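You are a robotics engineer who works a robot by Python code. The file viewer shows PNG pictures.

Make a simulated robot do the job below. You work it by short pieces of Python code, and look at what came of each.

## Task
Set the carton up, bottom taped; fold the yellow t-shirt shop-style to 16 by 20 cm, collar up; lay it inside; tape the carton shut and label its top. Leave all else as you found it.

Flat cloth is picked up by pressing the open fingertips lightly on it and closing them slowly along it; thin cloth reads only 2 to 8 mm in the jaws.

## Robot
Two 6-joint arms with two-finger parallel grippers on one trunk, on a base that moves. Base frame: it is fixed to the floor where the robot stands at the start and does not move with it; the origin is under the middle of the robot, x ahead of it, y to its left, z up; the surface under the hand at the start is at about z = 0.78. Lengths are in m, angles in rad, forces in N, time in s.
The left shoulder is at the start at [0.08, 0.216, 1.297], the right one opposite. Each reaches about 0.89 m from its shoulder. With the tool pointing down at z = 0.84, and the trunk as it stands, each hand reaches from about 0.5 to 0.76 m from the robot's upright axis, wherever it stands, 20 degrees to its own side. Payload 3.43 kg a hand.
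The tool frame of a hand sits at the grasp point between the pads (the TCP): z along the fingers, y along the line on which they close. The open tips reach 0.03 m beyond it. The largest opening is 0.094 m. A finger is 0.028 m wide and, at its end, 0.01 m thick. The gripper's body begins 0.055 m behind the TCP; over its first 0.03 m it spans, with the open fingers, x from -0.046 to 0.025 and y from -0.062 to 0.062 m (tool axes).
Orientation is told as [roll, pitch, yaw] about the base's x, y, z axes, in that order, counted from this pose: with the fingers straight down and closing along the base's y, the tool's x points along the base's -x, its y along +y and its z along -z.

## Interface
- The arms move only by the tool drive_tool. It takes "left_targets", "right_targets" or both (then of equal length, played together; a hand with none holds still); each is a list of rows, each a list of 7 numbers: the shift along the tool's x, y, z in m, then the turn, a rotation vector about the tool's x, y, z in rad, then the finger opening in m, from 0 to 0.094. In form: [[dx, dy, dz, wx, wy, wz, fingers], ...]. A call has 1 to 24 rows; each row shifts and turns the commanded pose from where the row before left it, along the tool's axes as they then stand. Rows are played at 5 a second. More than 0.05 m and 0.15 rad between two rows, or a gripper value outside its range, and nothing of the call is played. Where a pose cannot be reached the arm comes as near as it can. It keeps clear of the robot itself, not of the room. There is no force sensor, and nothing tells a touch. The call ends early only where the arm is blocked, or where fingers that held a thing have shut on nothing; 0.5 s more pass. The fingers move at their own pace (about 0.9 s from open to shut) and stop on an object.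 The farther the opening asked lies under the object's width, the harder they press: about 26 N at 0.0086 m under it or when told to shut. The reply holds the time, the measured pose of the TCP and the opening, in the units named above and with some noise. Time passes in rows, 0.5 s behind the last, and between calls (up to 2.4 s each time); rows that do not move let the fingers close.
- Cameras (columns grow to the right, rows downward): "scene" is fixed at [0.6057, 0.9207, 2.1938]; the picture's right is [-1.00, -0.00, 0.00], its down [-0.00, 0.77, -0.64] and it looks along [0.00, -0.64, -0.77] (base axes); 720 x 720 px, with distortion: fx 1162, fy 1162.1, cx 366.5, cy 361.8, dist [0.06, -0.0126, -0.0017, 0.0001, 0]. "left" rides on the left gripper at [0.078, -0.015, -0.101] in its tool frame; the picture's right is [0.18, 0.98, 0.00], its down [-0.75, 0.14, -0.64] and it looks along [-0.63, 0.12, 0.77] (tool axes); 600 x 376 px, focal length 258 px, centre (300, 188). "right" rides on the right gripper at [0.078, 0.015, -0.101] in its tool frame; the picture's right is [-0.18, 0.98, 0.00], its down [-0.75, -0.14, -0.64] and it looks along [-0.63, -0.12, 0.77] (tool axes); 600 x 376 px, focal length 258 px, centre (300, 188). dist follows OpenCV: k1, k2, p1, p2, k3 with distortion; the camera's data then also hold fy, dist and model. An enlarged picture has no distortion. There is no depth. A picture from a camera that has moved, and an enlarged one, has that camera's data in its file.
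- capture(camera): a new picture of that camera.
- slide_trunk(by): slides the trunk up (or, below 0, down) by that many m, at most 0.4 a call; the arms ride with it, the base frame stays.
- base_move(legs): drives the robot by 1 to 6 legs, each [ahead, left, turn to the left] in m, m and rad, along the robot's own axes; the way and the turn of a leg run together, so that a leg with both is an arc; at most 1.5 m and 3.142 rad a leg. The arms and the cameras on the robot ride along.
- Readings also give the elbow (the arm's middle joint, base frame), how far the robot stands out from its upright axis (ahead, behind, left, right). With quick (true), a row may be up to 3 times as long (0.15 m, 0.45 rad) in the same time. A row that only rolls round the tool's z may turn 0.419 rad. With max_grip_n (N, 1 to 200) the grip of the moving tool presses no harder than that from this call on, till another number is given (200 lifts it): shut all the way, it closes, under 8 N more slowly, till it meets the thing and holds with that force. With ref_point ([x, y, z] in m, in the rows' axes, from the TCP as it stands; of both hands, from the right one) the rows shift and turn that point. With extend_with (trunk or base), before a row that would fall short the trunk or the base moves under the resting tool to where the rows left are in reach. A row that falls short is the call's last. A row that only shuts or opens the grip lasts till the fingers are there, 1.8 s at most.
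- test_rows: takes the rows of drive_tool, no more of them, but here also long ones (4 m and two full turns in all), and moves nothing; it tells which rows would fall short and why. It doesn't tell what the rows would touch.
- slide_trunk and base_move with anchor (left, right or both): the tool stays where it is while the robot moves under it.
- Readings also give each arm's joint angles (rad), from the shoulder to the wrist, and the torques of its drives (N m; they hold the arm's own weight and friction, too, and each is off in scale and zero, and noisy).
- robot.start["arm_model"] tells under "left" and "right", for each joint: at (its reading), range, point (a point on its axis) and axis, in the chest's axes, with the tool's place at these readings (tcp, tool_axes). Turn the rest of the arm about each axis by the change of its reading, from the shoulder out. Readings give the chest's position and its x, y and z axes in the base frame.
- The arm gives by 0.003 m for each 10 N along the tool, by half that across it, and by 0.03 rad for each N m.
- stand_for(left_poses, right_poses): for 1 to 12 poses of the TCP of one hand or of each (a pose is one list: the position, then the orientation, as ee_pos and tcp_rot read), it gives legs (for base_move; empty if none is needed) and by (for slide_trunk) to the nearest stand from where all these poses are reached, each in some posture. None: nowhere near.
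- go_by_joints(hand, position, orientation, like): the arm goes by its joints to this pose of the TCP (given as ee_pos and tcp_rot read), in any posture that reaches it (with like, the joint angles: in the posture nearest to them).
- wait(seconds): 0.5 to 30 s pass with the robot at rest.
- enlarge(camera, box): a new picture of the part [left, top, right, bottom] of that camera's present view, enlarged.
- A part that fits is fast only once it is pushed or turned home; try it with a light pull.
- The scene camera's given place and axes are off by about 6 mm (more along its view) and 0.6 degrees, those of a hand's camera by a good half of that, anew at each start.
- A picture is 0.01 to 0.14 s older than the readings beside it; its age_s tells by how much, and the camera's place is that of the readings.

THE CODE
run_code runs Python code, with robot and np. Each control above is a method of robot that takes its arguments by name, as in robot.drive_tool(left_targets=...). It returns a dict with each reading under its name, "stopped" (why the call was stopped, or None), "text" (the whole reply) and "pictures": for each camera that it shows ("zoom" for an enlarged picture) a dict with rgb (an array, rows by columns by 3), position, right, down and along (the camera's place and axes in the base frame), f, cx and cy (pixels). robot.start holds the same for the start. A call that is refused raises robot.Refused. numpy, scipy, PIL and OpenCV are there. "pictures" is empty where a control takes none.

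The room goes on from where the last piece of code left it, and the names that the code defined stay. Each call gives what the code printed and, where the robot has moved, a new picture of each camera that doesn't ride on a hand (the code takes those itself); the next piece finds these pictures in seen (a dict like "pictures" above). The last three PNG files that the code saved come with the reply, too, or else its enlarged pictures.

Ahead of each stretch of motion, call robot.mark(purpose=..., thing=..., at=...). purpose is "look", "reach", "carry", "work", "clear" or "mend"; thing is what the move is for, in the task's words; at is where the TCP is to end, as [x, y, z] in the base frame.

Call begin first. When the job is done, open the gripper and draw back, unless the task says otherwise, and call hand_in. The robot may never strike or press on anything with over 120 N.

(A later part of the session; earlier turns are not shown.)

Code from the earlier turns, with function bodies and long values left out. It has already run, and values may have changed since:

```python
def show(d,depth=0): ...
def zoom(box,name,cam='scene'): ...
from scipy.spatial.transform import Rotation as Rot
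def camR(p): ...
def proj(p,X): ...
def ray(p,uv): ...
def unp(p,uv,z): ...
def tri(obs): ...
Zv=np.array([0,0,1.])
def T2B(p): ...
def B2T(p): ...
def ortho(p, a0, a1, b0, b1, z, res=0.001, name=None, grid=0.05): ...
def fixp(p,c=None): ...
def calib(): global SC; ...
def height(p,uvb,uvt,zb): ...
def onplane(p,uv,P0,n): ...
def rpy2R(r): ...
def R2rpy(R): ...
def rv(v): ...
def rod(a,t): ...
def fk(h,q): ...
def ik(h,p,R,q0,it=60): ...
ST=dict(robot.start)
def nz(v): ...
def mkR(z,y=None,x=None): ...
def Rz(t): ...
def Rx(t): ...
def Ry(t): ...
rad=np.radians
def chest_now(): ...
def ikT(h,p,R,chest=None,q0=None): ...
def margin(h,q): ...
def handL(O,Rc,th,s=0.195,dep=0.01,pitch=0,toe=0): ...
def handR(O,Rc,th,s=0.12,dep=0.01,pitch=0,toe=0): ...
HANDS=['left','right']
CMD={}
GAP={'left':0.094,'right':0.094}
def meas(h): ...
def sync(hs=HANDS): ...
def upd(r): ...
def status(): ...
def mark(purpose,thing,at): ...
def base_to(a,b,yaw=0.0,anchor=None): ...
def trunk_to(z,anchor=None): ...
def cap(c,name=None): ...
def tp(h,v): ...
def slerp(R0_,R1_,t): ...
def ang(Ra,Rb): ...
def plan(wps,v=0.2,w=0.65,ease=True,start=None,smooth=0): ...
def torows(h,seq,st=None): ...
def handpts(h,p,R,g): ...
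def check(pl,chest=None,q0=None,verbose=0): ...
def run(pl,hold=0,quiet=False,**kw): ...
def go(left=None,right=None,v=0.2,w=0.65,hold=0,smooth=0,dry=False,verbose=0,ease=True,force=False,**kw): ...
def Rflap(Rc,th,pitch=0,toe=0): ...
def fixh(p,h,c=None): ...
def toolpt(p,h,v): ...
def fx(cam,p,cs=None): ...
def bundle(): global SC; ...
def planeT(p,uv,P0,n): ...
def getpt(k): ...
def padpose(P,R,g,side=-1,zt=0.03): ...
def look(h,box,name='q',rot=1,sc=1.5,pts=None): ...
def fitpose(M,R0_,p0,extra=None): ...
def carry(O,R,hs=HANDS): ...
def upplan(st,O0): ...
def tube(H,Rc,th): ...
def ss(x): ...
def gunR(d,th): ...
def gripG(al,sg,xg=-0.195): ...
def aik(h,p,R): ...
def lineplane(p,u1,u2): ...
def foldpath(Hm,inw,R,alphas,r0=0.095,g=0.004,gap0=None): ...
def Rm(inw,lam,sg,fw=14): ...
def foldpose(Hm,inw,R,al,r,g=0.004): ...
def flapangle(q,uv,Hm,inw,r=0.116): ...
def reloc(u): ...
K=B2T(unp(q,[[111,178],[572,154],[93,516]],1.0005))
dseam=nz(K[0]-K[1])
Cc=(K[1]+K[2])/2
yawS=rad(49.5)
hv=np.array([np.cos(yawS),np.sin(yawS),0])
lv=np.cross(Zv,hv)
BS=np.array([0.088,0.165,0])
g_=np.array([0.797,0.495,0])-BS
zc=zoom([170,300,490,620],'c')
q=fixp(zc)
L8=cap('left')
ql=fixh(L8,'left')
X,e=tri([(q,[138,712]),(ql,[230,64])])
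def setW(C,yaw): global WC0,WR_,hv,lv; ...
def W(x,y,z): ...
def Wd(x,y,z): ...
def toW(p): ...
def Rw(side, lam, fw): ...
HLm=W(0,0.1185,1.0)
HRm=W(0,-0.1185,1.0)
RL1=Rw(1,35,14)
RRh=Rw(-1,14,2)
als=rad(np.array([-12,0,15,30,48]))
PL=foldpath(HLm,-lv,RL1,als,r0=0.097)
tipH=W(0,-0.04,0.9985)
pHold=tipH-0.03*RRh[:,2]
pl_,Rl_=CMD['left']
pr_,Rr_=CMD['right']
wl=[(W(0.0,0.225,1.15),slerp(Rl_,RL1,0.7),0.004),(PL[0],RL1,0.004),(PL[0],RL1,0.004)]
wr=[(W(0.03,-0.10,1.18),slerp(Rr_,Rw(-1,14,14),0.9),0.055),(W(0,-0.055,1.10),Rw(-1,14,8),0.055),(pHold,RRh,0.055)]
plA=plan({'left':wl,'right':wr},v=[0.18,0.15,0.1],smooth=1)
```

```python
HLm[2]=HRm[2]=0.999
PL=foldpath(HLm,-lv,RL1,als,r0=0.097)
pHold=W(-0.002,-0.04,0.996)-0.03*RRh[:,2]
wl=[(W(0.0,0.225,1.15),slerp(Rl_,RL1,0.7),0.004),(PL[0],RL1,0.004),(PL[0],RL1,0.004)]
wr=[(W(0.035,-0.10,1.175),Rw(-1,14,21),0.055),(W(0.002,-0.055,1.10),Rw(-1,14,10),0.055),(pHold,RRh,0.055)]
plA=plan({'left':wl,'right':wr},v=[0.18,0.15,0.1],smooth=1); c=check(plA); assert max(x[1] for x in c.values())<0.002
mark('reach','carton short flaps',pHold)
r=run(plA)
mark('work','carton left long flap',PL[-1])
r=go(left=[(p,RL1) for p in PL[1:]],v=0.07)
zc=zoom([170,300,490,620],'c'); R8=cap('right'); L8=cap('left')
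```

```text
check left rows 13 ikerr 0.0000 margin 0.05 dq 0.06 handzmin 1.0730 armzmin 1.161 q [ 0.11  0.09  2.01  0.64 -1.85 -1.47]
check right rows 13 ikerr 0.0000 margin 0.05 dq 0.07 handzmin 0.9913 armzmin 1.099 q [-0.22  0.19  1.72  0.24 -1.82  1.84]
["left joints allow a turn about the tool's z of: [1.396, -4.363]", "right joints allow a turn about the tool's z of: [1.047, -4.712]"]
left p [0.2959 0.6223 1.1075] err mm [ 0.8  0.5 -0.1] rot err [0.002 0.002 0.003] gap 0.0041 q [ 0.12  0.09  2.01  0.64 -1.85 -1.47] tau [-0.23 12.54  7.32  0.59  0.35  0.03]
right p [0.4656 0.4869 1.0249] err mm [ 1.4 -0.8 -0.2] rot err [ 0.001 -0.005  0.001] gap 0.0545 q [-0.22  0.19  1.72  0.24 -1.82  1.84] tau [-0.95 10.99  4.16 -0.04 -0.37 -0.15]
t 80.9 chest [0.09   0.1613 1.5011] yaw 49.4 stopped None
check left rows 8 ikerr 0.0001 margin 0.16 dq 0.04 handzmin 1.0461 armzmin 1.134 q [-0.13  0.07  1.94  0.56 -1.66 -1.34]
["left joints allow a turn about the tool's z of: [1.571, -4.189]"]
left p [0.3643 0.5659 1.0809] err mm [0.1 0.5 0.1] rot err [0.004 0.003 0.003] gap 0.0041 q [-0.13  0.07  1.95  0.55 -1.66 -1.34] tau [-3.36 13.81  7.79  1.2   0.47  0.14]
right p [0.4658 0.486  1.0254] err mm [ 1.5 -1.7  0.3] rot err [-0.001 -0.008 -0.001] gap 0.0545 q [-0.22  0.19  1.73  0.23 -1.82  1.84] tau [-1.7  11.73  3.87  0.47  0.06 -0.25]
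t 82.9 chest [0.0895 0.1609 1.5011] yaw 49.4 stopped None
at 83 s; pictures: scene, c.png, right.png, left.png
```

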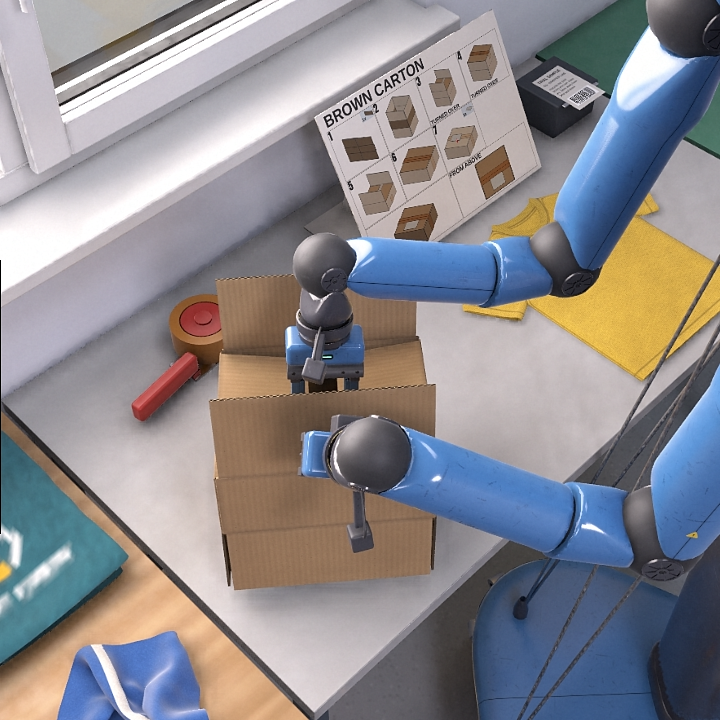

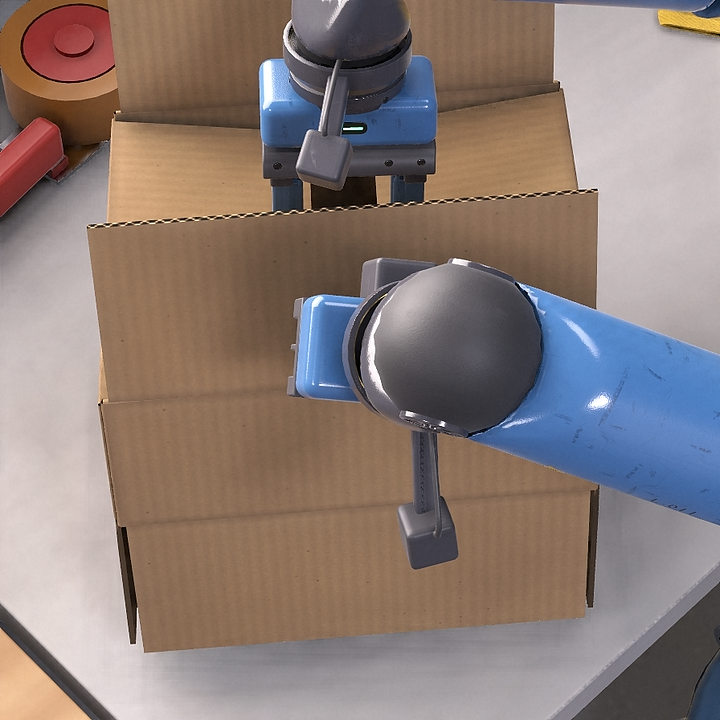

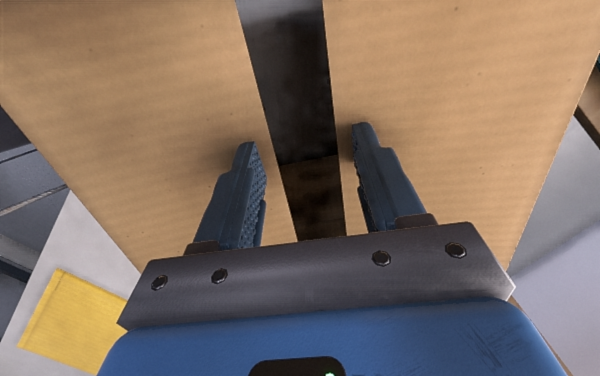

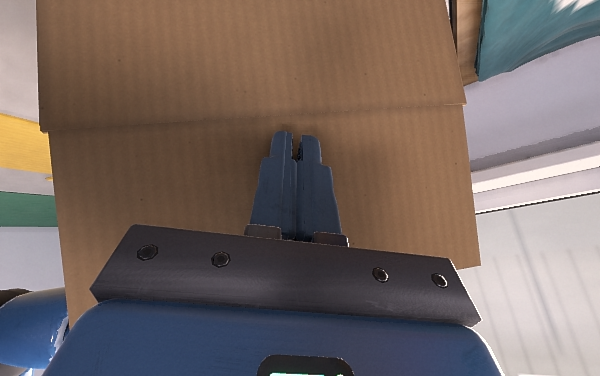

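```python
q=fixp(zc); ql=fixh(L8,'left')
for nm,a,b in [('hinge far',[103,403],[467,103]),('flap top far',[88,226],[480,266])]:
    X,e=tri([(q,a),(ql,b)]); print(nm,toW(B2T(X)),np.round(e,4))
M=[([0.137,0.1185,0.2175],q,[103,403]),([0.137,-0.1185,0.2175],q,[115,114]),([-0.137,-0.1185,0.2175],q,[559,84]),([0.137,0.12,0.1165],q,[118,527]),([-0.137,0.12,0.1165],q,[598,489]),([0.137,0.1185,0.2175],ql,[467,103]),([-0.137,0.1185,0.2175],ql,[42,131])]
O_,R_=fitpose(M,WR_,W(0,0,0.7815)); print(toW(O_),np.degrees(Rot.from_matrix(WR_.T@R_).as_rotvec()))
print('tip',toW(meas('left')[0]+0.03*meas('left')[1][:,2]))
```

```text
hinge far [0.1328 0.0623 1.0266] [0.0002 0.0002]
flap top far [0.1304 0.032  1.1407] [0.001 0.001]
rms mm 1.4075901388678196
[-0.0065 -0.028   0.7933] [ 8.5055  1.509  -0.1141]
tip [0.0005 0.0629 1.0568]
at 83 s; pictures: none, as the robot has not moved
```

```python
mark('mend','carton',PL[1])
pb=W(-0.005,0.135,1.108)
r=go(left=[(W(*(toW(PL[-1])+[0,0.022,-0.004])),RL1),(W(*(toW(PL[-1])+[0,0.045,0.004])),RL1),(pb+0.012*lv,RL1)],v=0.06)
zc=zoom([170,300,490,620],'c'); R8=cap('right'); L8=cap('left')
```

```text
check left rows 8 ikerr 0.0001 margin 0.18 dq 0.03 handzmin 1.0431 armzmin 1.131 q [ 0.06  0.09  2.01  0.63 -1.82 -1.43]
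["left joints allow a turn about the tool's z of: [1.571, -4.363]"]
left p [0.3136 0.6095 1.1074] err mm [ 1.1  0.6 -0.6] rot err [0.003 0.    0.004] gap 0.0041 q [ 0.05  0.09  2.01  0.62 -1.82 -1.43] tau [-0.5  13.83  6.51  0.52  0.39  0.05]
right p [0.4655 0.4867 1.0248] err mm [ 1.2 -1.  -0.3] rot err [ 0.001 -0.002  0.002] gap 0.0545 q [-0.22  0.19  1.72  0.24 -1.82  1.84] tau [-0.76 11.95  4.4  -0.02 -0.17 -0.15]
t 84.8 chest [0.0898 0.1613 1.5011] yaw 49.4 stopped None
at 85 s; pictures: scene, c.png, right.png, left.png
```

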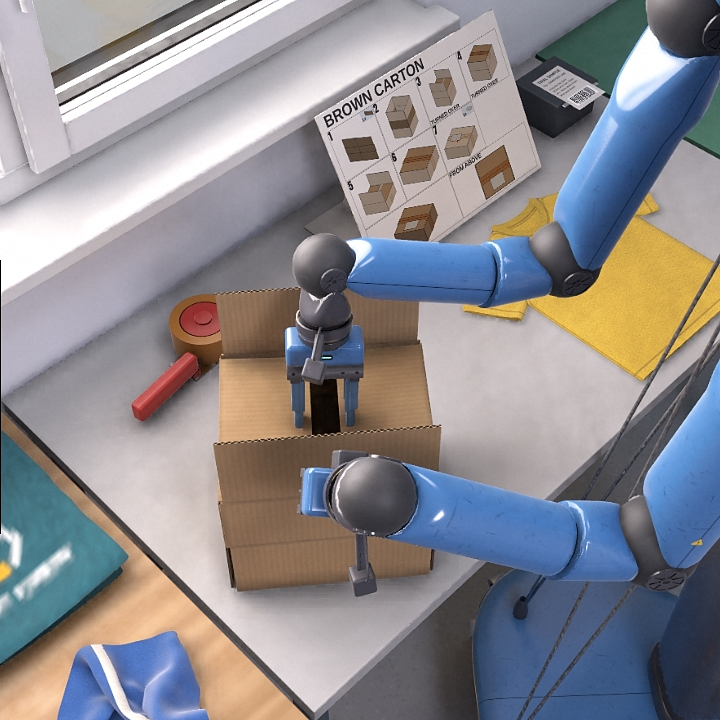

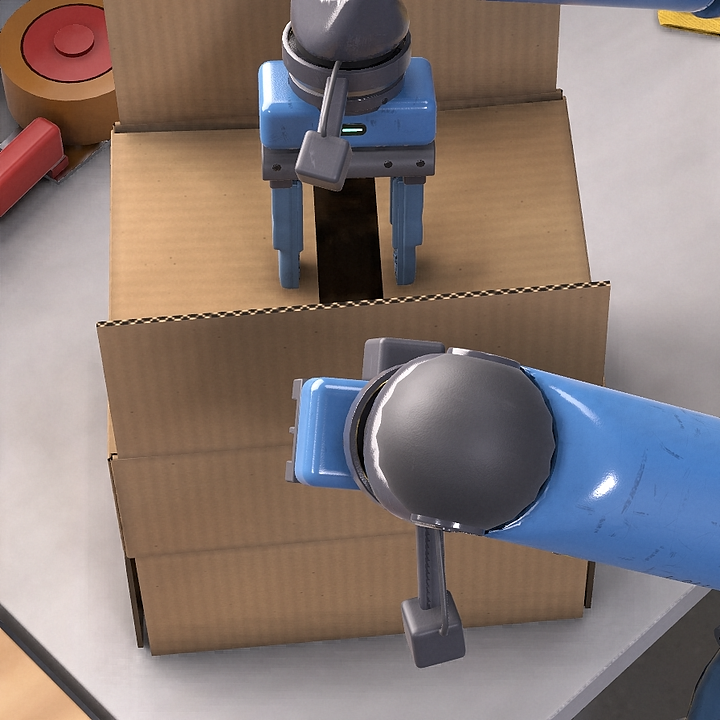

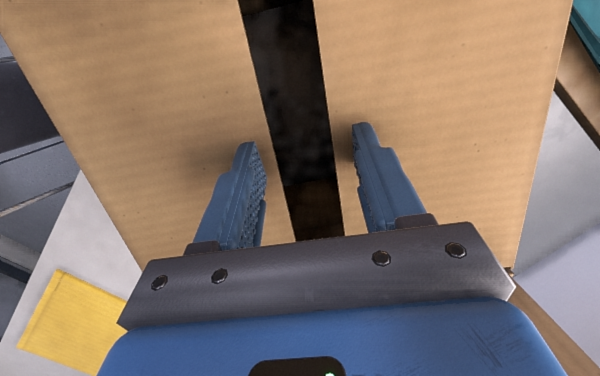

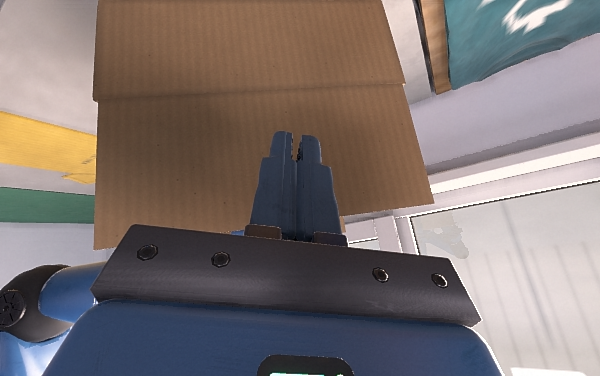

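```python
q=fixp(zc); ql=fixh(L8,'left')
def fitcarton(M,z0=0.7815):
    O_,R_=fitpose(M,WR_,W(0,0,z0)); print('origin',toW(O_),'rot deg',np.degrees(Rot.from_matrix(WR_.T@R_).as_rotvec())); return O_,R_
M=[([0.137,0.1185,0.2175],q,[112,458]),([0.137,-0.1185,0.2175],q,[115,126]),([-0.137,-0.1185,0.2175],q,[565,96]),([0.137,0.12,0.1165],q,[128,557]),([0.137,0.1185,0.2175],ql,[404,84]),([-0.137,0.1185,0.2175],ql,[94,99])]
O_,R_=fitcarton(M)
for nm,a,b in [('hinge far',[112,458],[404,84]),('flap top far',[98,324],[433,203]),('flap top near',[609,284],[94,250])]:
    X,e=tri([(q,a),(ql,b)]); print(nm,toW(B2T(X)),np.round(e,4))
print('feet',toW(B2T(unp(q,[[152,654],[581,616]],0.7815))))
```

```text
rms mm 1.1619361142231017
origin [-0.0092 -0.044   0.7777] rot deg [0.6182 1.5042 0.1321]
hinge far [0.1302 0.0774 0.9972] [0.0006 0.0006]
flap top far [0.127  0.0751 1.1147] [0.0008 0.0008]
flap top near [-0.1347  0.0683  1.1178] [0.0013 0.0013]
feet [[ 0.127   0.0777  0.7815]
 [-0.135   0.0694  0.7815]]
at 85 s; pictures: none, as the robot has not moved
```

```python
setW(W(-0.004,-0.044,0),rad(50.8+1.7))
print('flap near top',toW(B2T(tri([(q,[609,284]),(ql,[94,250])])[0])),'right TCP',toW(CMD['right'][0]))
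ZH=0.998
def sidegrip(al,back=0.0,r=0.085,toe=82,yh=0.118):
    u=Wd(0,-np.sin(al),np.cos(al)); n=Wd(0,np.cos(al),np.sin(al))
    z=hv*np.sin(rad(toe))-u*np.cos(rad(toe)); R=mkR(z,y=n)
    return W(-0.131+0.014,yh,ZH)+u*r-back*z,R
p0,Rs=sidegrip(rad(1),0.07); pg,_=sidegrip(rad(1))
pl_,Rl_=CMD['left']
wl=[(W(-0.12,0.19,1.105),slerp(Rl_,Rs,0.5),0.02),(W(-0.185,0.15,1.095),slerp(Rl_,Rs,0.85),0.035),(p0,Rs,0.035),(pg,Rs,0.025)]
plA=plan({'left':wl},v=[0.15,0.15,0.12,0.1],smooth=1); plA['left'].append((pg,Rs,0.0)); c=check(plA,verbose=3)
GAPb=dict(GAP); GAP['left']=0
plB=plan({'left':[(*sidegrip(rad(a)),0) for a in(15,30,45,60,75)]},start={'left':(pg,Rs)},w=0.5); GAP.update(GAPb)
c2=check(plB,q0={'left':c['left'][0]},verbose=3)
print('right elbow',B2T(ST['right_elbow']))
r=robot.test_rows(left_targets=torows('left',plA['left'][1::2]+plB['left'][1::2])); print(r['text'])
```

```text
flap near top [-0.1273  0.1161  1.1178] right TCP [ 0.0009 -0.0033  1.0251]
   left 0 [0.305 0.6   1.108] q [ 0.07  0.03  2.07  0.64 -1.78 -1.4 ] e0.000 elb [0.01 0.4  1.14] wr [0.18 0.64 1.27]
   left 3 [0.273 0.557 1.106] q [ 0.09 -0.3   2.28  0.67 -1.39 -1.26] e0.000 elb [-0.06  0.3   1.14] wr [0.11 0.55 1.24]
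   left 6 [0.241 0.512 1.105] q [-0.04 -0.64  2.37  0.65 -0.82 -1.09] e0.000 elb [-0.15  0.23  1.19] wr [0.07 0.46 1.2 ]
   left 9 [0.233 0.464 1.099] q [-0.89 -0.77  2.29 -1.11 -0.64  0.99] e0.000 elb [-0.25  0.37  1.22] wr [0.07 0.36 1.16]
   left 12 [0.244 0.422 1.094] q [-1.47 -0.55  2.1  -1.4  -1.44  1.5 ] e0.000 elb [-0.15  0.45  1.17] wr [0.11 0.27 1.13]
   left 15 [0.28  0.444 1.087] q [-1.28 -0.44  2.   -1.43 -1.34  1.54] e0.000 elb [-0.13  0.41  1.16] wr [0.16 0.28 1.12]
   left 18 [0.297 0.467 1.083] q [-1.14 -0.42  1.97 -1.43 -1.2   1.52] e0.000 elb [-0.13  0.39  1.15] wr [0.17 0.31 1.11]
check left rows 19 ikerr 0.0001 margin 0.20 dq 0.91 handzmin 0.9973 armzmin 1.055 q [-1.14 -0.42  1.97 -1.43 -1.2   1.52]
   left 0 [0.301 0.465 1.082] q [-1.15 -0.4   1.96 -1.43 -1.22  1.47] e0.000 elb [-0.13  0.39  1.15] wr [0.18 0.3  1.11]
   left 3 [0.32  0.45  1.077] q [-1.2  -0.31  1.87 -1.44 -1.31  1.18] e0.000 elb [-0.09  0.39  1.15] wr [0.2  0.28 1.1 ]
   left 6 [0.337 0.436 1.064] q [-1.23 -0.23  1.75 -1.47 -1.37  0.93] e0.000 elb [-0.07  0.38  1.14] wr [0.23 0.26 1.09]
   left 9 [0.351 0.426 1.046] q [-1.26 -0.16  1.61 -1.51 -1.42  0.71] e0.000 elb [-0.04  0.37  1.14] wr [0.25 0.25 1.06]
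   left 12 [0.36  0.419 1.024] q [-1.27 -0.09  1.45 -1.55 -1.45  0.52] e0.000 elb [-0.02  0.36  1.14] wr [0.26 0.24 1.03]
   left 13 [0.361 0.418 1.02 ] q [-1.27 -0.08  1.42 -1.56 -1.45  0.49] e0.000 elb [-0.02  0.36  1.14] wr [0.26 0.24 1.03]
check left rows 14 ikerr 0.0001 margin 0.55 dq 0.10 handzmin 0.9653 armzmin 0.979 q [-1.27 -0.08  1.42 -1.56 -1.45  0.49]
right elbow [0.3545 0.1737 1.152 ]
left hand would fall short: row 6, 7, 8, 9, 10, 11, 12, 13, 14, 15, 16 (row 6: the arm would meet the robot's body; short by 0.022 m and 0.175 rad; no clear posture reaches the last pose from here; it does with the base -0.1 m ahead and 0.0 to the left; with extend_with the robot looks for a place from which the rows are in reach)
at 85 s; pictures: scene
```

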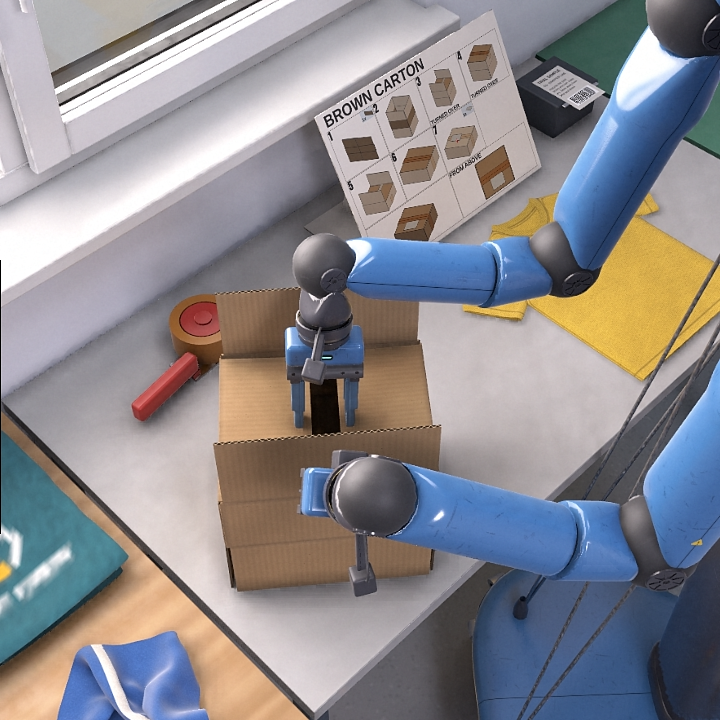

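```python
def tst(left=None,right=None):
    kw={}
    for h,s in(('left',left),('right',right)):
        if s is not None: kw[h+'_targets']=torows(h,[(x[0],x[1],GAP[h]) for x in s])
    return robot.test_rows(**kw)['text']
def topgrip(al,back=0.0,toe=25,yh=0.117,x=-0.085,r=0.101):
    u=Wd(0,-np.sin(al),np.cos(al)); n=Wd(0,np.cos(al),np.sin(al))
    z=hv*np.sin(rad(toe))-u*np.cos(rad(toe)); R=mkR(z,y=n)
    return W(x,yh,ZH)+u*r-back*z,R
pg,Rs=topgrip(rad(0.5)); p0=topgrip(rad(0.5),0.07)[0]
wl=[(W(-0.05,0.185,1.15),slerp(Rl_,Rs,0.45),0.02),(W(-0.10,0.15,1.17),slerp(Rl_,Rs,0.85),0.035),(p0,Rs,0.035),(pg,Rs,0.025)]
plA=plan({'left':wl},v=[0.15,0.15,0.12,0.1],smooth=1); plA['left'].append((pg,Rs,0.0)); c=check(plA,verbose=3)
GAPb=dict(GAP); GAP['left']=0
plB=plan({'left':[(*topgrip(rad(a)),0) for a in(10,20,30,40)]},start={'left':(pg,Rs)},w=0.4); GAP.update(GAPb)
c2=check(plB,q0={'left':c['left'][0]},verbose=3)
print(tst(left=plA['left'][1::2]+[topgrip(rad(a)) for a in(10,20,25,30,35,40,45)]),len(plA['left'][1::2]))
```

```text
left 0 [0.309 0.604 1.112] q [ 0.05  0.07  2.05  0.61 -1.82 -1.36] e0.000 elb [0.02 0.41 1.14] wr [0.19 0.64 1.28]
   left 3 [0.296 0.581 1.133] q [-0.02 -0.04  2.26  0.47 -1.77 -0.95] e0.000 elb [-0.01  0.38  1.14] wr [0.18 0.58 1.3 ]
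   left 6 [0.284 0.556 1.152] q [-0.16 -0.1   2.41  0.24 -1.78 -0.51] e0.000 elb [-0.02  0.36  1.14] wr [0.18 0.53 1.32]
   left 9 [0.282 0.522 1.163] q [-0.4  -0.11  2.49 -0.04 -1.86 -0.04] e0.000 elb [-0.03  0.36  1.14] wr [0.19 0.47 1.34]
   left 12 [0.292 0.483 1.165] q [-0.66 -0.05  2.46 -0.3  -2.01  0.43] e0.004 elb [-0.    0.37  1.14] wr [0.23 0.42 1.35]
   left 15 [0.31  0.483 1.125] q [-0.68 -0.06  2.32 -0.31 -1.92  0.58] e0.000 elb [-0.01  0.36  1.14] wr [0.26 0.41 1.31]
   left 18 [0.317 0.492 1.099] q [-0.66 -0.07  2.24 -0.29 -1.82  0.58] e0.000 elb [-0.01  0.36  1.14] wr [0.27 0.42 1.28]
check left rows 19 ikerr 0.0104 margin 0.00 dq 0.16 handzmin 1.0657 armzmin 1.165 q [-0.66 -0.07  2.24 -0.29 -1.82  0.58]
   left 0 [0.32  0.49  1.099] q [-0.68 -0.05  2.22 -0.33 -1.84  0.58] e0.000 elb [-0.01  0.37  1.14] wr [0.27 0.42 1.28]
   left 3 [0.338 0.476 1.095] q [-0.82  0.06  2.06 -0.55 -1.96  0.56] e0.000 elb [0.03 0.36 1.14] wr [0.33 0.38 1.27]
   left 6 [0.355 0.463 1.086] q [-0.92  0.16  1.85 -0.73 -2.01  0.53] e0.010 elb [0.07 0.36 1.15] wr [0.37 0.34 1.25]
   left 9 [0.368 0.453 1.075] q [-0.98  0.24  1.64 -0.85 -2.01  0.52] e0.023 elb [0.1  0.35 1.16] wr [0.41 0.31 1.22]
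check left rows 10 ikerr 0.0232 margin 0.00 dq 0.08 handzmin 1.0436 armzmin 1.116 q [-0.98  0.24  1.64 -0.85 -2.01  0.52]
left hand would fall short: row 7, 13, 14, 15, 16 (row 7: joint 5 at its end (1 is at the shoulder); short by 0.005 m and 0.052 rad; no clear posture reaches the last pose from here; it does with the base 0.0 m ahead and -0.1 to the left; it does with the tool turned by [-0.489, 0.105, -0.157] rad about the base axes; with extend_with the robot looks for a place from which the rows are in reach) 9
at 85 s; pictures: scene
```

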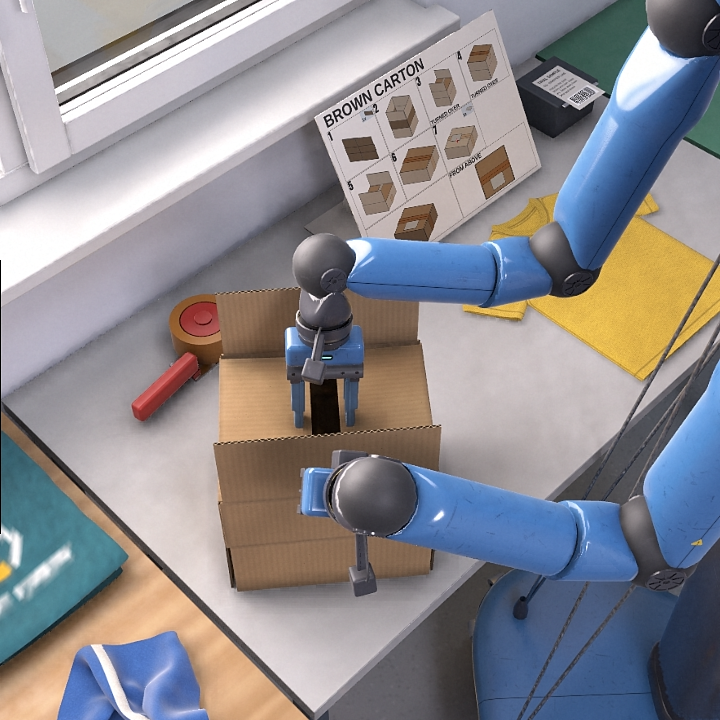

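```python
cch,Rch=chest_now()
def RB(x,y,z): return np.array([cch[0],cch[1],0])+Rch@np.array([x,y,z])
import re
def firstfail(t):
    m=re.search(r'row (\d+): ([^;]*)',t); return (int(m.group(1)),m.group(2)) if m else None
for pitch in [10,45]:
  for y in [0.15,0.05,-0.03]:
    R=mkR(Rch@[np.cos(rad(pitch)),0,-np.sin(rad(pitch))],y=Rch@[0,1,0])
    xs=np.arange(0.30,0.04,-0.02)
    z=1.12 if pitch==10 else 1.2
    seq=[(RB(0.30,0.2,z)+0.205*R[:,2],R)]+[(RB(x,y,z)+0.205*R[:,2],R) for x in xs]
    f=firstfail(tst(left=seq)); print('pitch',pitch,'wrist y',y,f and (round(xs[max(0,f[0]-2)],2),f))
```

```text
pitch 10 wrist y 0.15 None
pitch 10 wrist y 0.05 (np.float64(0.16), (9, "the arm would meet the robot's body"))
pitch 10 wrist y -0.03 (np.float64(0.2), (7, "the arm would meet the robot's body"))
pitch 45 wrist y 0.15 None
pitch 45 wrist y 0.05 (np.float64(0.16), (9, "the arm would meet the robot's body"))
pitch 45 wrist y -0.03 (np.float64(0.2), (7, "the arm would meet the robot's body"))
at 85 s; pictures: scene
```

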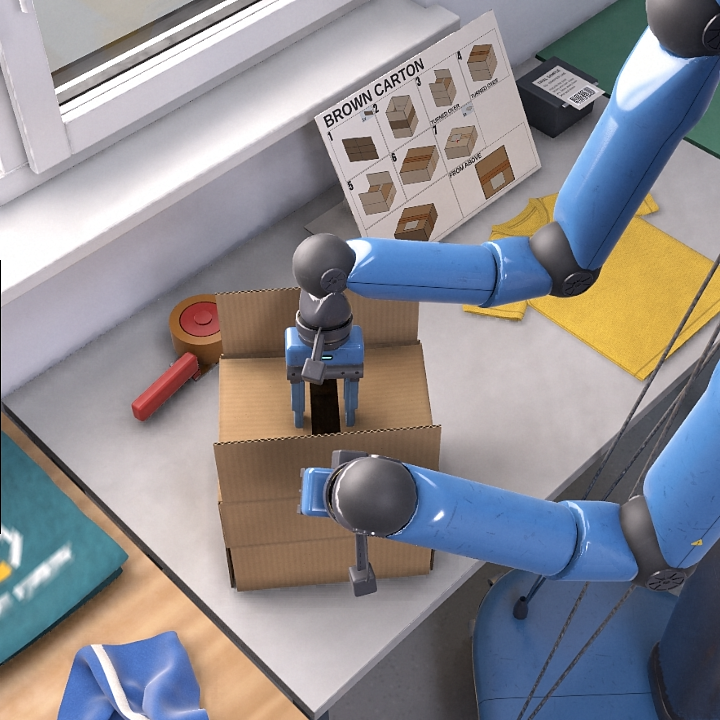

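```python
RRh=Rw(-1,30,2); RL1=Rw(1,45,12)
HLm=W(0,0.118,ZH); HRm=W(0,-0.118,ZH)
pHold=W(0.001,0.03,0.984)-0.03*RRh[:,2]
def foldpath2(Hm,inw,R,als,rs): return [foldpath(Hm,inw,R,[rad(a)],r0=r)[0] for a,r in zip(als,rs)]
PL=foldpath2(HLm,-lv,RL1,[-8,0,10,20,30,38],[0.108,0.107,0.104,0.101,0.098,0.096])
pr_,Rr_=CMD['right']
wr=[(pr_+[0,0,0.024]+0.008*lv,slerp(Rr_,RRh,0.5),0.094),(pHold+[0,0,0.036],RRh,0.094),(pHold,RRh,0.094)]
wl=[(PL[0]+0.012*lv,slerp(CMD['left'][1],RL1,0.6)),(PL[0],RL1),(PL[0],RL1)]
plA=plan({'left':wl,'right':wr},v=0.08); c=check(plA)
plB=plan({'left':[(p,RL1) for p in PL[1:]]},start={'left':(PL[0],RL1)},v=0.05); check(plB,q0={'left':c['left'][0]})
mark('work','carton short flaps',pHold)
r=run(plA)
mark('work','carton left long flap',PL[-1])
r=go(left=[(p,RL1) for p in PL[1:4]],v=0.05)
zc=zoom([170,300,490,620],'c'); L8=cap('left')
```

```text
check left rows 6 ikerr 0.0000 margin 0.19 dq 0.06 handzmin 1.0754 armzmin 1.155 q [ 0.06  0.07  1.99  0.8  -1.77 -1.38]
check right rows 6 ikerr 0.0000 margin 0.16 dq 0.12 handzmin 0.9750 armzmin 1.071 q [-0.14  0.17  1.64  0.52 -1.7   1.75]
check left rows 10 ikerr 0.0000 margin 0.24 dq 0.03 handzmin 1.0550 armzmin 1.129 q [-0.14  0.06  1.91  0.72 -1.58 -1.3 ]
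["left joints allow a turn about the tool's z of: [1.571, -4.363]", "right joints allow a turn about the tool's z of: [1.222, -4.712]"]
left p [0.3281 0.5871 1.1141] err mm [1.  0.9 0. ] rot err [ 0.     0.001 -0.001] gap 0.0041 q [ 0.06  0.07  1.98  0.79 -1.77 -1.38] tau [-0.68 12.8   6.86  0.72  0.31  0.02]
right p [0.4508 0.4976 1.0097] err mm [ 1.5 -0.6 -0.3] rot err [-0.003  0.004  0.002] gap 0.094 q [-0.14  0.17  1.63  0.52 -1.7   1.74] tau [-0.63 10.26  4.33 -0.08 -0.04 -0.08]
t 86.5 chest [0.0896 0.1608 1.5011] yaw 49.4 stopped None
check left rows 7 ikerr 0.0000 margin 0.24 dq 0.02 handzmin 1.0739 armzmin 1.148 q [-0.07  0.07  1.96  0.74 -1.67 -1.31]
["left joints allow a turn about the tool's z of: [1.571, -4.189]"]
left p [0.3665 0.5577 1.1067] err mm [ 0.1  1.7 -0.2] rot err [ 0.001  0.004 -0.   ] gap 0.0041 q [-0.07  0.08  1.96  0.74 -1.67 -1.31] tau [-2.78 12.49  7.24  1.22  0.44  0.06]
right p [0.4512 0.4973 1.0106] err mm [ 2.  -0.9  0.6] rot err [-0.004 -0.001 -0.001] gap 0.094 q [-0.14  0.17  1.64  0.52 -1.7   1.75] tau [-1.84 11.1   3.63  0.45 -0.08 -0.12]
t 88.2 chest [0.0893 0.1611 1.5011] yaw 49.4 stopped None
at 88 s; pictures: scene, c.png, left.png
```

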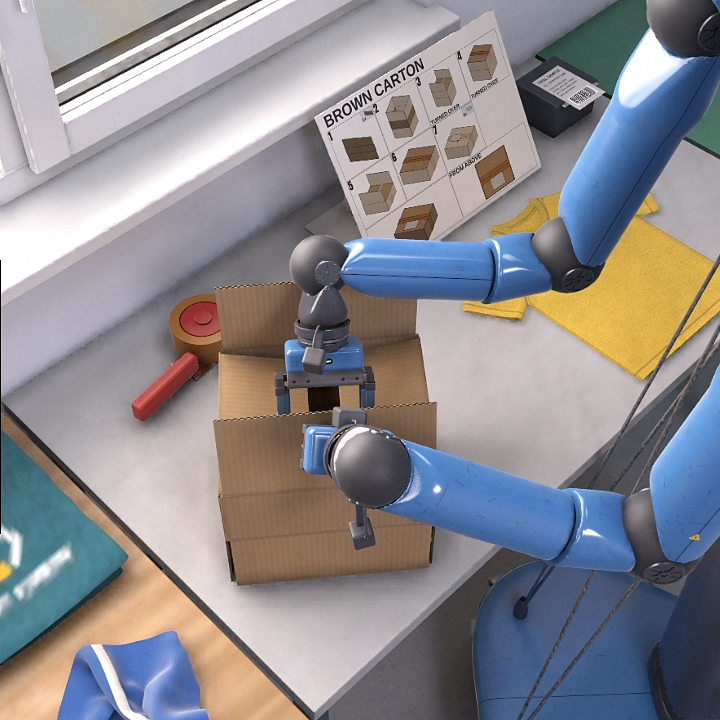

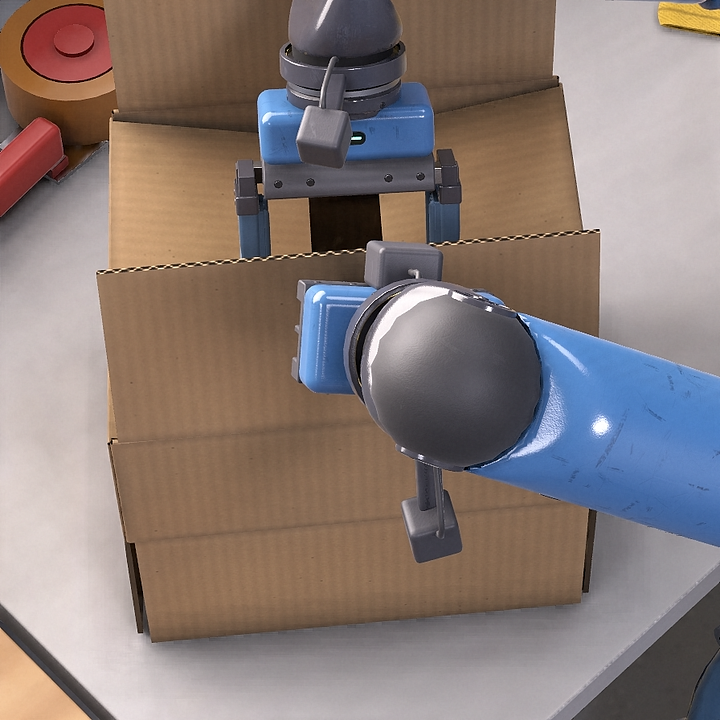

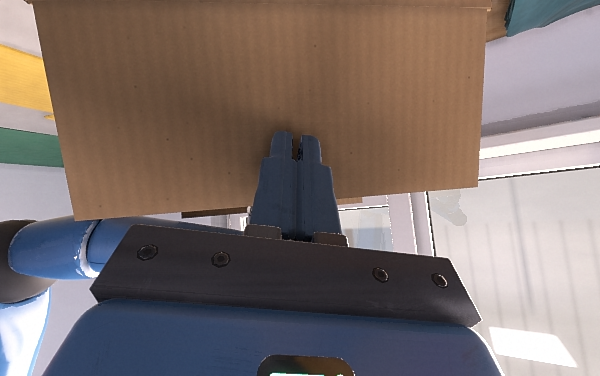

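```python
q=fixp(zc); ql=fixh(L8,'left')
for nm,a,b in [('hinge far',[110,443],[490,8]),('flap top far',[98,272],[477,187]),('flap top near',[599,232],[75,221])]:
    X,e=tri([(q,a),(ql,b)]); print(nm,toW(B2T(X)),np.round(e,4))
print('feet',toW(B2T(unp(q,[[152,641],[580,602]],0.7815))),'right hinge',toW(B2T(unp(q,[[113,116],[558,82]],ZH))))
```

```text
hinge far [0.1389 0.1061 0.9954] [0.0008 0.0008]
flap top far [0.1341 0.0799 1.1123] [0.0007 0.0007]
flap top near [-0.1273  0.0794  1.1148] [0.0013 0.0013]
feet [[ 0.1343  0.1089  0.7815]
 [-0.1283  0.1075  0.7815]] right hinge [[ 0.1333 -0.127   0.998 ]
 [-0.1372 -0.128   0.998 ]]
at 88 s; pictures: none, as the robot has not moved
```

```python
HLm=W(0.003,0.106,0.997)
PL=foldpath2(HLm,-lv,RL1,[20,28,35,42],[0.105,0.103,0.101,0.099])
pr_,Rr_=CMD['right']; piv=pr_+Rr_@np.array([-0.014,0,0.03])
wr=[]
for l in [32,34,36,38]:
    R=Rw(-1,l,2); wr.append((piv-R@np.array([-0.014,0,0.03]),R))
r=go(left=[(p,RL1) for p in PL],right=wr,v=0.05)
zc=zoom([170,300,490,620],'c'); L8=cap('left')
```

```text
check left rows 7 ikerr 0.0000 margin 0.34 dq 0.03 handzmin 1.0520 armzmin 1.126 q [-0.19  0.08  1.87  0.7  -1.54 -1.28]
check right rows 7 ikerr 0.0001 margin 0.31 dq 0.03 handzmin 0.9750 armzmin 1.061 q [-0.08  0.16  1.59  0.67 -1.67  1.68]
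["left joints allow a turn about the tool's z of: [1.571, -4.189]", "right joints allow a turn about the tool's z of: [1.222, -4.538]"]
left p [0.4036 0.533  1.0852] err mm [0.4 1.4 0.1] rot err [ 0.001  0.004 -0.   ] gap 0.0041 q [-0.19  0.09  1.87  0.7  -1.55 -1.28] tau [-2.78 14.3   7.11  1.04  0.54  0.04]
right p [0.4553 0.4946 1.0098] err mm [ 2.4 -0.8  0.6] rot err [-0.003 -0.003 -0.001] gap 0.094 q [-0.07  0.16  1.6   0.66 -1.68  1.68] tau [-1.31 10.8   4.09  0.46 -0.09 -0.17]
t 89.9 chest [0.0897 0.1611 1.501 ] yaw 49.4 stopped None
at 90 s; pictures: scene, c.png, left.png
```

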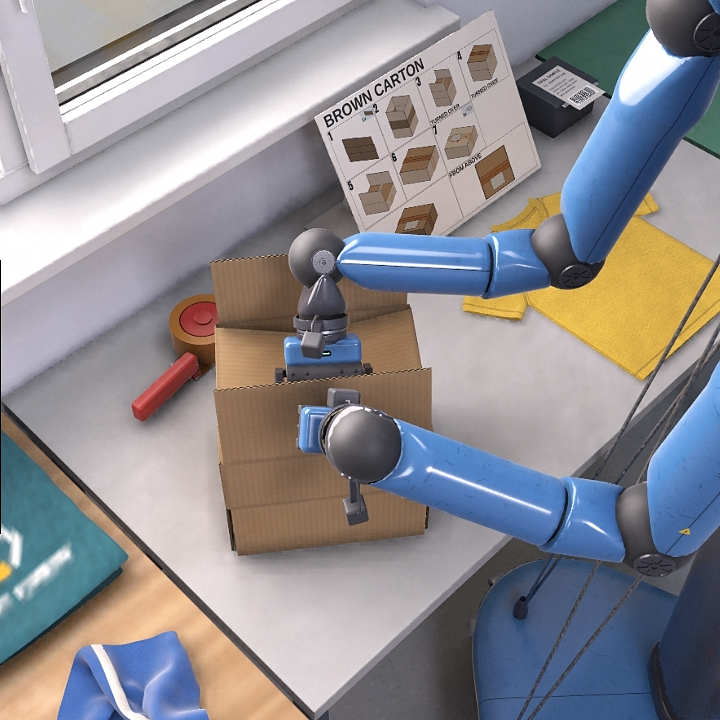

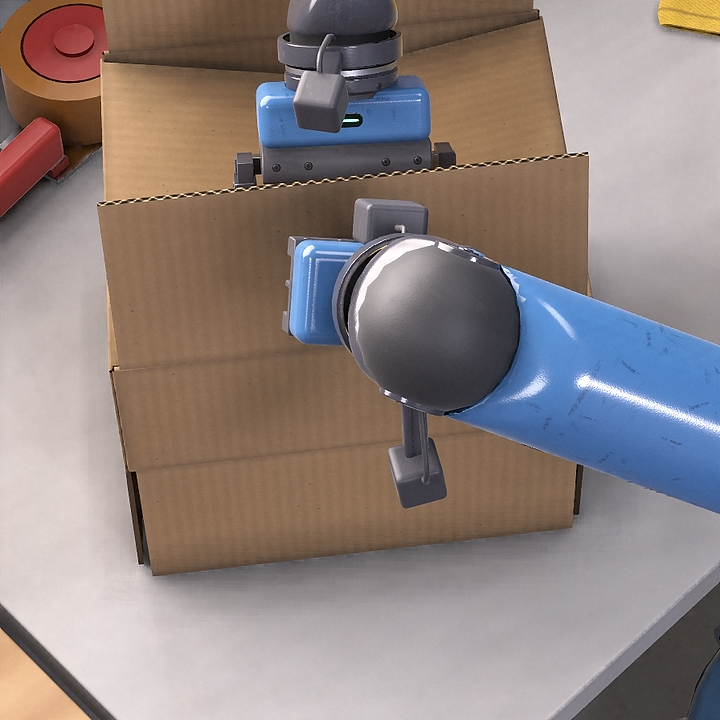

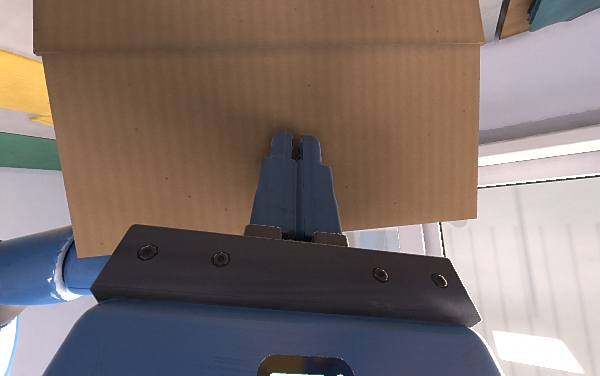

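```python
q=fixp(zc); ql=fixh(L8,'left')
for nm,a,b in [('hinge far',[113,370],[483,43]),('flap top far',[98,204],[476,218]),('flap top near',[588,154],[77,258])]:
    X,e=tri([(q,a),(ql,b)]); print(nm,toW(B2T(X)),np.round(e,4))
print('feet',toW(B2T(unp(q,[[154,575],[572,527]],0.7815))),'right hinge',toW(B2T(unp(q,[[104,57],[538,14]],ZH))))
for h in HANDS: print(h,'tip',toW(meas(h)[0]+0.03*meas(h)[1][:,2]))
print('right cam',toW(meas('right')[0]+meas('right')[1]@[0.078,0.015,-0.101]))
R8=cap('right')
```

```text
hinge far [0.1364 0.0583 0.9964] [0.0007 0.0007]
flap top far [0.1335 0.0348 1.1128] [0.0007 0.0007]
flap top near [-0.1286  0.0267  1.1155] [0.0012 0.0012]
feet [[ 0.1318  0.0628  0.7815]
 [-0.1303  0.0538  0.7815]] right hinge [[ 0.138  -0.1756  0.998 ]
 [-0.1319 -0.1854  0.998 ]]
left tip [0.0043 0.0515 1.0641]
right tip [0.0018 0.0264 0.9861]
right cam [0.0115 0.0079 1.1379]
at 90 s; pictures: right.png
```

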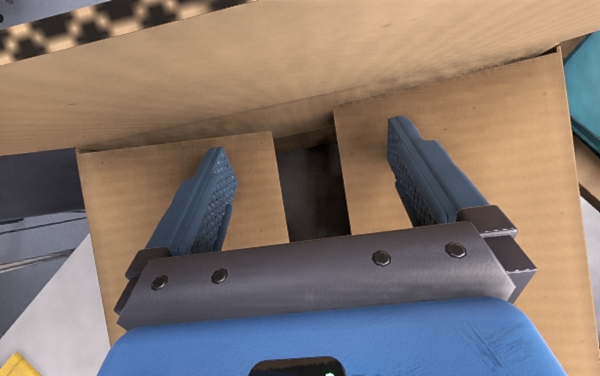

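```python
setW(W(0.003,-0.0625,0),rad(52.5+2.0))
print('hinge',toW(B2T(tri([(q,[113,370]),(ql,[483,43])])[0])),'right tip',toW(CMD['right'][0]+0.03*CMD['right'][1][:,2]))
ZH=0.997
HLm=W(0,0.1175,ZH)
RRh=Rw(-1,47,2); RL1=Rw(1,45,12)
corner=W(0,0.1145,0.989)   # upper-left edge of the right fingertips against the wall's inside
pBr=corner-RRh@np.array([0.014,0,0.03])
PL=foldpath2(HLm,-lv,RL1,[9,12,20,30,40],[0.09,0.106,0.105,0.103,0.101])
pr_,Rr_=CMD['right']
plA=plan({'left':[(PL[0],RL1),(PL[1],RL1)],'right':[((pr_+pBr)/2+[0,0,-0.003],slerp(Rr_,RRh,0.6)),(pBr,RRh)]},v=0.05); c=check(plA)
print('right wrist',toW(pBr-0.205*RRh[:,2]),'cam',toW(pBr+RRh@[0.078,0.015,-0.101]),'left box corner',toW(PL[-1]+RL1@[-0.046,0,-0.055]))
mark('work','carton left long flap',PL[-1])
r=run(plA)
r=go(left=[(p,RL1) for p in PL[2:]],v=0.05)
zc=zoom([170,300,490,620],'c'); L8=cap('left'); R8=cap('right')
```

```text
hinge [0.1375 0.1161 0.9964] right tip [0.0011 0.0914 0.9856]
check left rows 5 ikerr 0.0001 margin 0.42 dq 0.03 handzmin 1.0558 armzmin 1.130 q [-0.22  0.09  1.96  0.67 -1.58 -1.18]
check right rows 5 ikerr 0.0001 margin 0.34 dq 0.05 handzmin 0.9666 armzmin 1.038 q [-0.04  0.17  1.48  0.82 -1.64  1.57]
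right wrist [-0.0052 -0.0669  1.139 ] cam [0.0102 0.0624 1.1256] left box corner [-0.0193  0.0903  1.1587]
["left joints allow a turn about the tool's z of: [1.745, -4.189]", "right joints allow a turn about the tool's z of: [1.396, -4.538]"]
left p [0.4061 0.5257 1.1146] err mm [0.3 1.7 0.1] rot err [ 0.003  0.003 -0.001] gap 0.0041 q [-0.22  0.09  1.96  0.67 -1.59 -1.18] tau [-3.28 14.27  7.11  1.01  0.46  0.05]
right p [0.4477 0.4993 0.9998] err mm [ 3.  -2.   0.6] rot err [-0.003 -0.001 -0.005] gap 0.0938 q [-0.04  0.17  1.48  0.82 -1.64  1.57] tau [-2.48 10.52  3.89  0.47 -0.2  -0.14]
t 91.4 chest [0.0896 0.1604 1.5011] yaw 49.4 stopped None
check left rows 7 ikerr 0.0000 margin 0.43 dq 0.02 handzmin 1.0558 armzmin 1.130 q [-0.32  0.11  1.86  0.62 -1.45 -1.15]
["left joints allow a turn about the tool's z of: [1.745, -4.014]"]
left p [0.442  0.4999 1.0908] err mm [1. 1. 2.] rot err [-0.    -0.001 -0.003] gap 0.004 q [-0.32  0.11  1.86  0.63 -1.46 -1.15] tau [-1.14 11.78  5.71  0.2   0.15 -0.02]
right p [0.4469 0.4998 0.9997] err mm [ 2.1 -1.4  0.5] rot err [-0.001  0.001 -0.005] gap 0.0938 q [-0.04  0.17  1.48  0.82 -1.64  1.57] tau [-1.5  10.1   3.72  0.25 -0.3  -0.14]
t 93.1 chest [0.0895 0.1604 1.5011] yaw 49.4 stopped None
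at 93 s; pictures: scene, c.png, left.png, right.png
```

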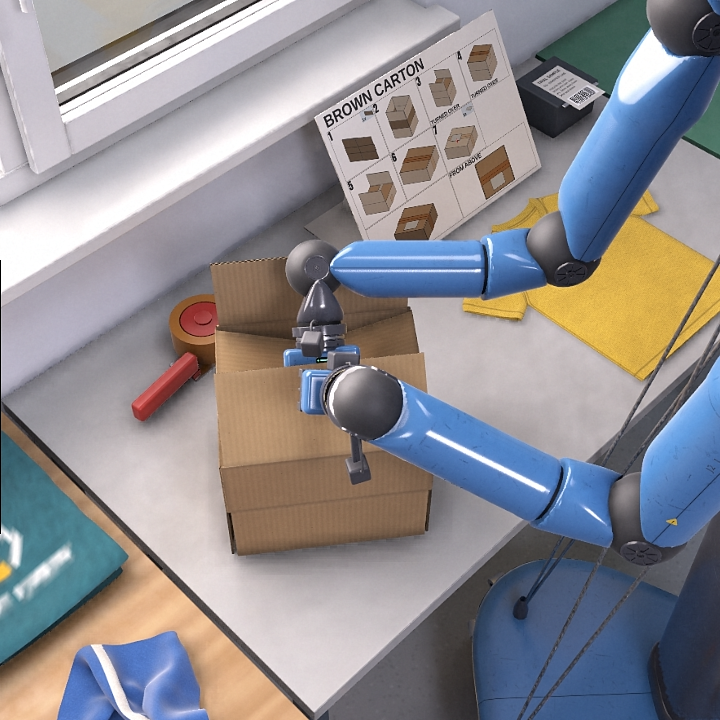

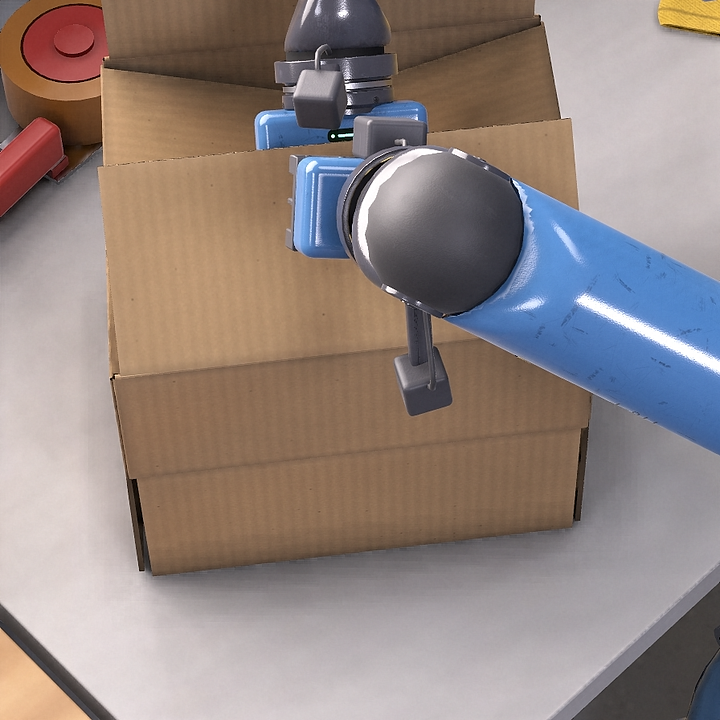

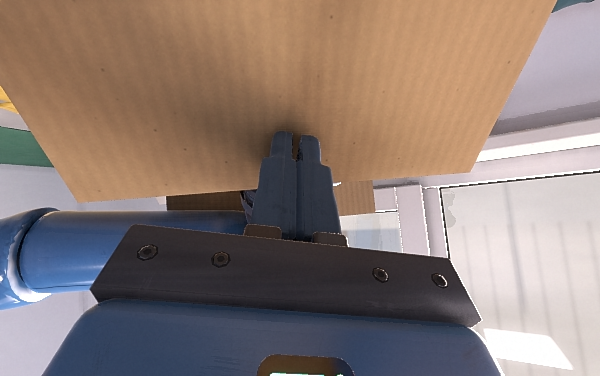

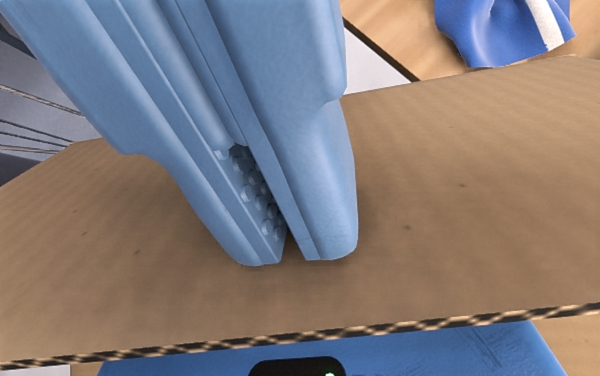

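```python
Cn=np.array([0.440,0.505,0]); dps=rad(-3.5); print(WC0,Cn-WC0)
def mv(h,u):
    Rr=Rz(dps*u); p,R=CMD[h]; return (WC0+(Cn-WC0)*u+Rr@(p-WC0),Rr@R)
mark('carry','carton',mv('right',1)[0])
r=go(left=[mv('left',1)],right=[mv('right',1)],v=0.07)
setW(Cn,rad(54.5)+dps)
zc=zoom([170,300,490,620],'c'); L8=cap('left')
```

```text
[0.5125 0.4533 0.    ] [-0.0725  0.0517  0.    ]
check left rows 8 ikerr 0.0001 margin 0.37 dq 0.04 handzmin 1.0558 armzmin 1.130 q [-0.08  0.07  1.9   0.75 -1.64 -1.36]
check right rows 8 ikerr 0.0001 margin 0.39 dq 0.03 handzmin 0.9666 armzmin 1.038 q [-0.26  0.18  1.47  0.79 -1.43  1.76]
["left joints allow a turn about the tool's z of: [1.571, -4.363]", "right joints allow a turn about the tool's z of: [1.222, -4.712]"]
left p [0.3725 0.5555 1.0903] err mm [1.2 0.7 1.5] rot err [-0.002  0.002  0.004] gap 0.004 q [-0.08  0.08  1.9   0.75 -1.64 -1.35] tau [-1.36 10.78  6.57  0.41  0.1   0.02]
right p [0.3784 0.5547 1.0001] err mm [ 3.1 -2.2  0.9] rot err [0.001 0.    0.012] gap 0.094 q [-0.25  0.18  1.47  0.8  -1.45  1.74] tau [-3.05 10.89  3.43  1.06  0.3   0.22]
t 95.2 chest [0.0899 0.1598 1.5011] yaw 49.4 stopped None
at 95 s; pictures: scene, c.png, left.png
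```

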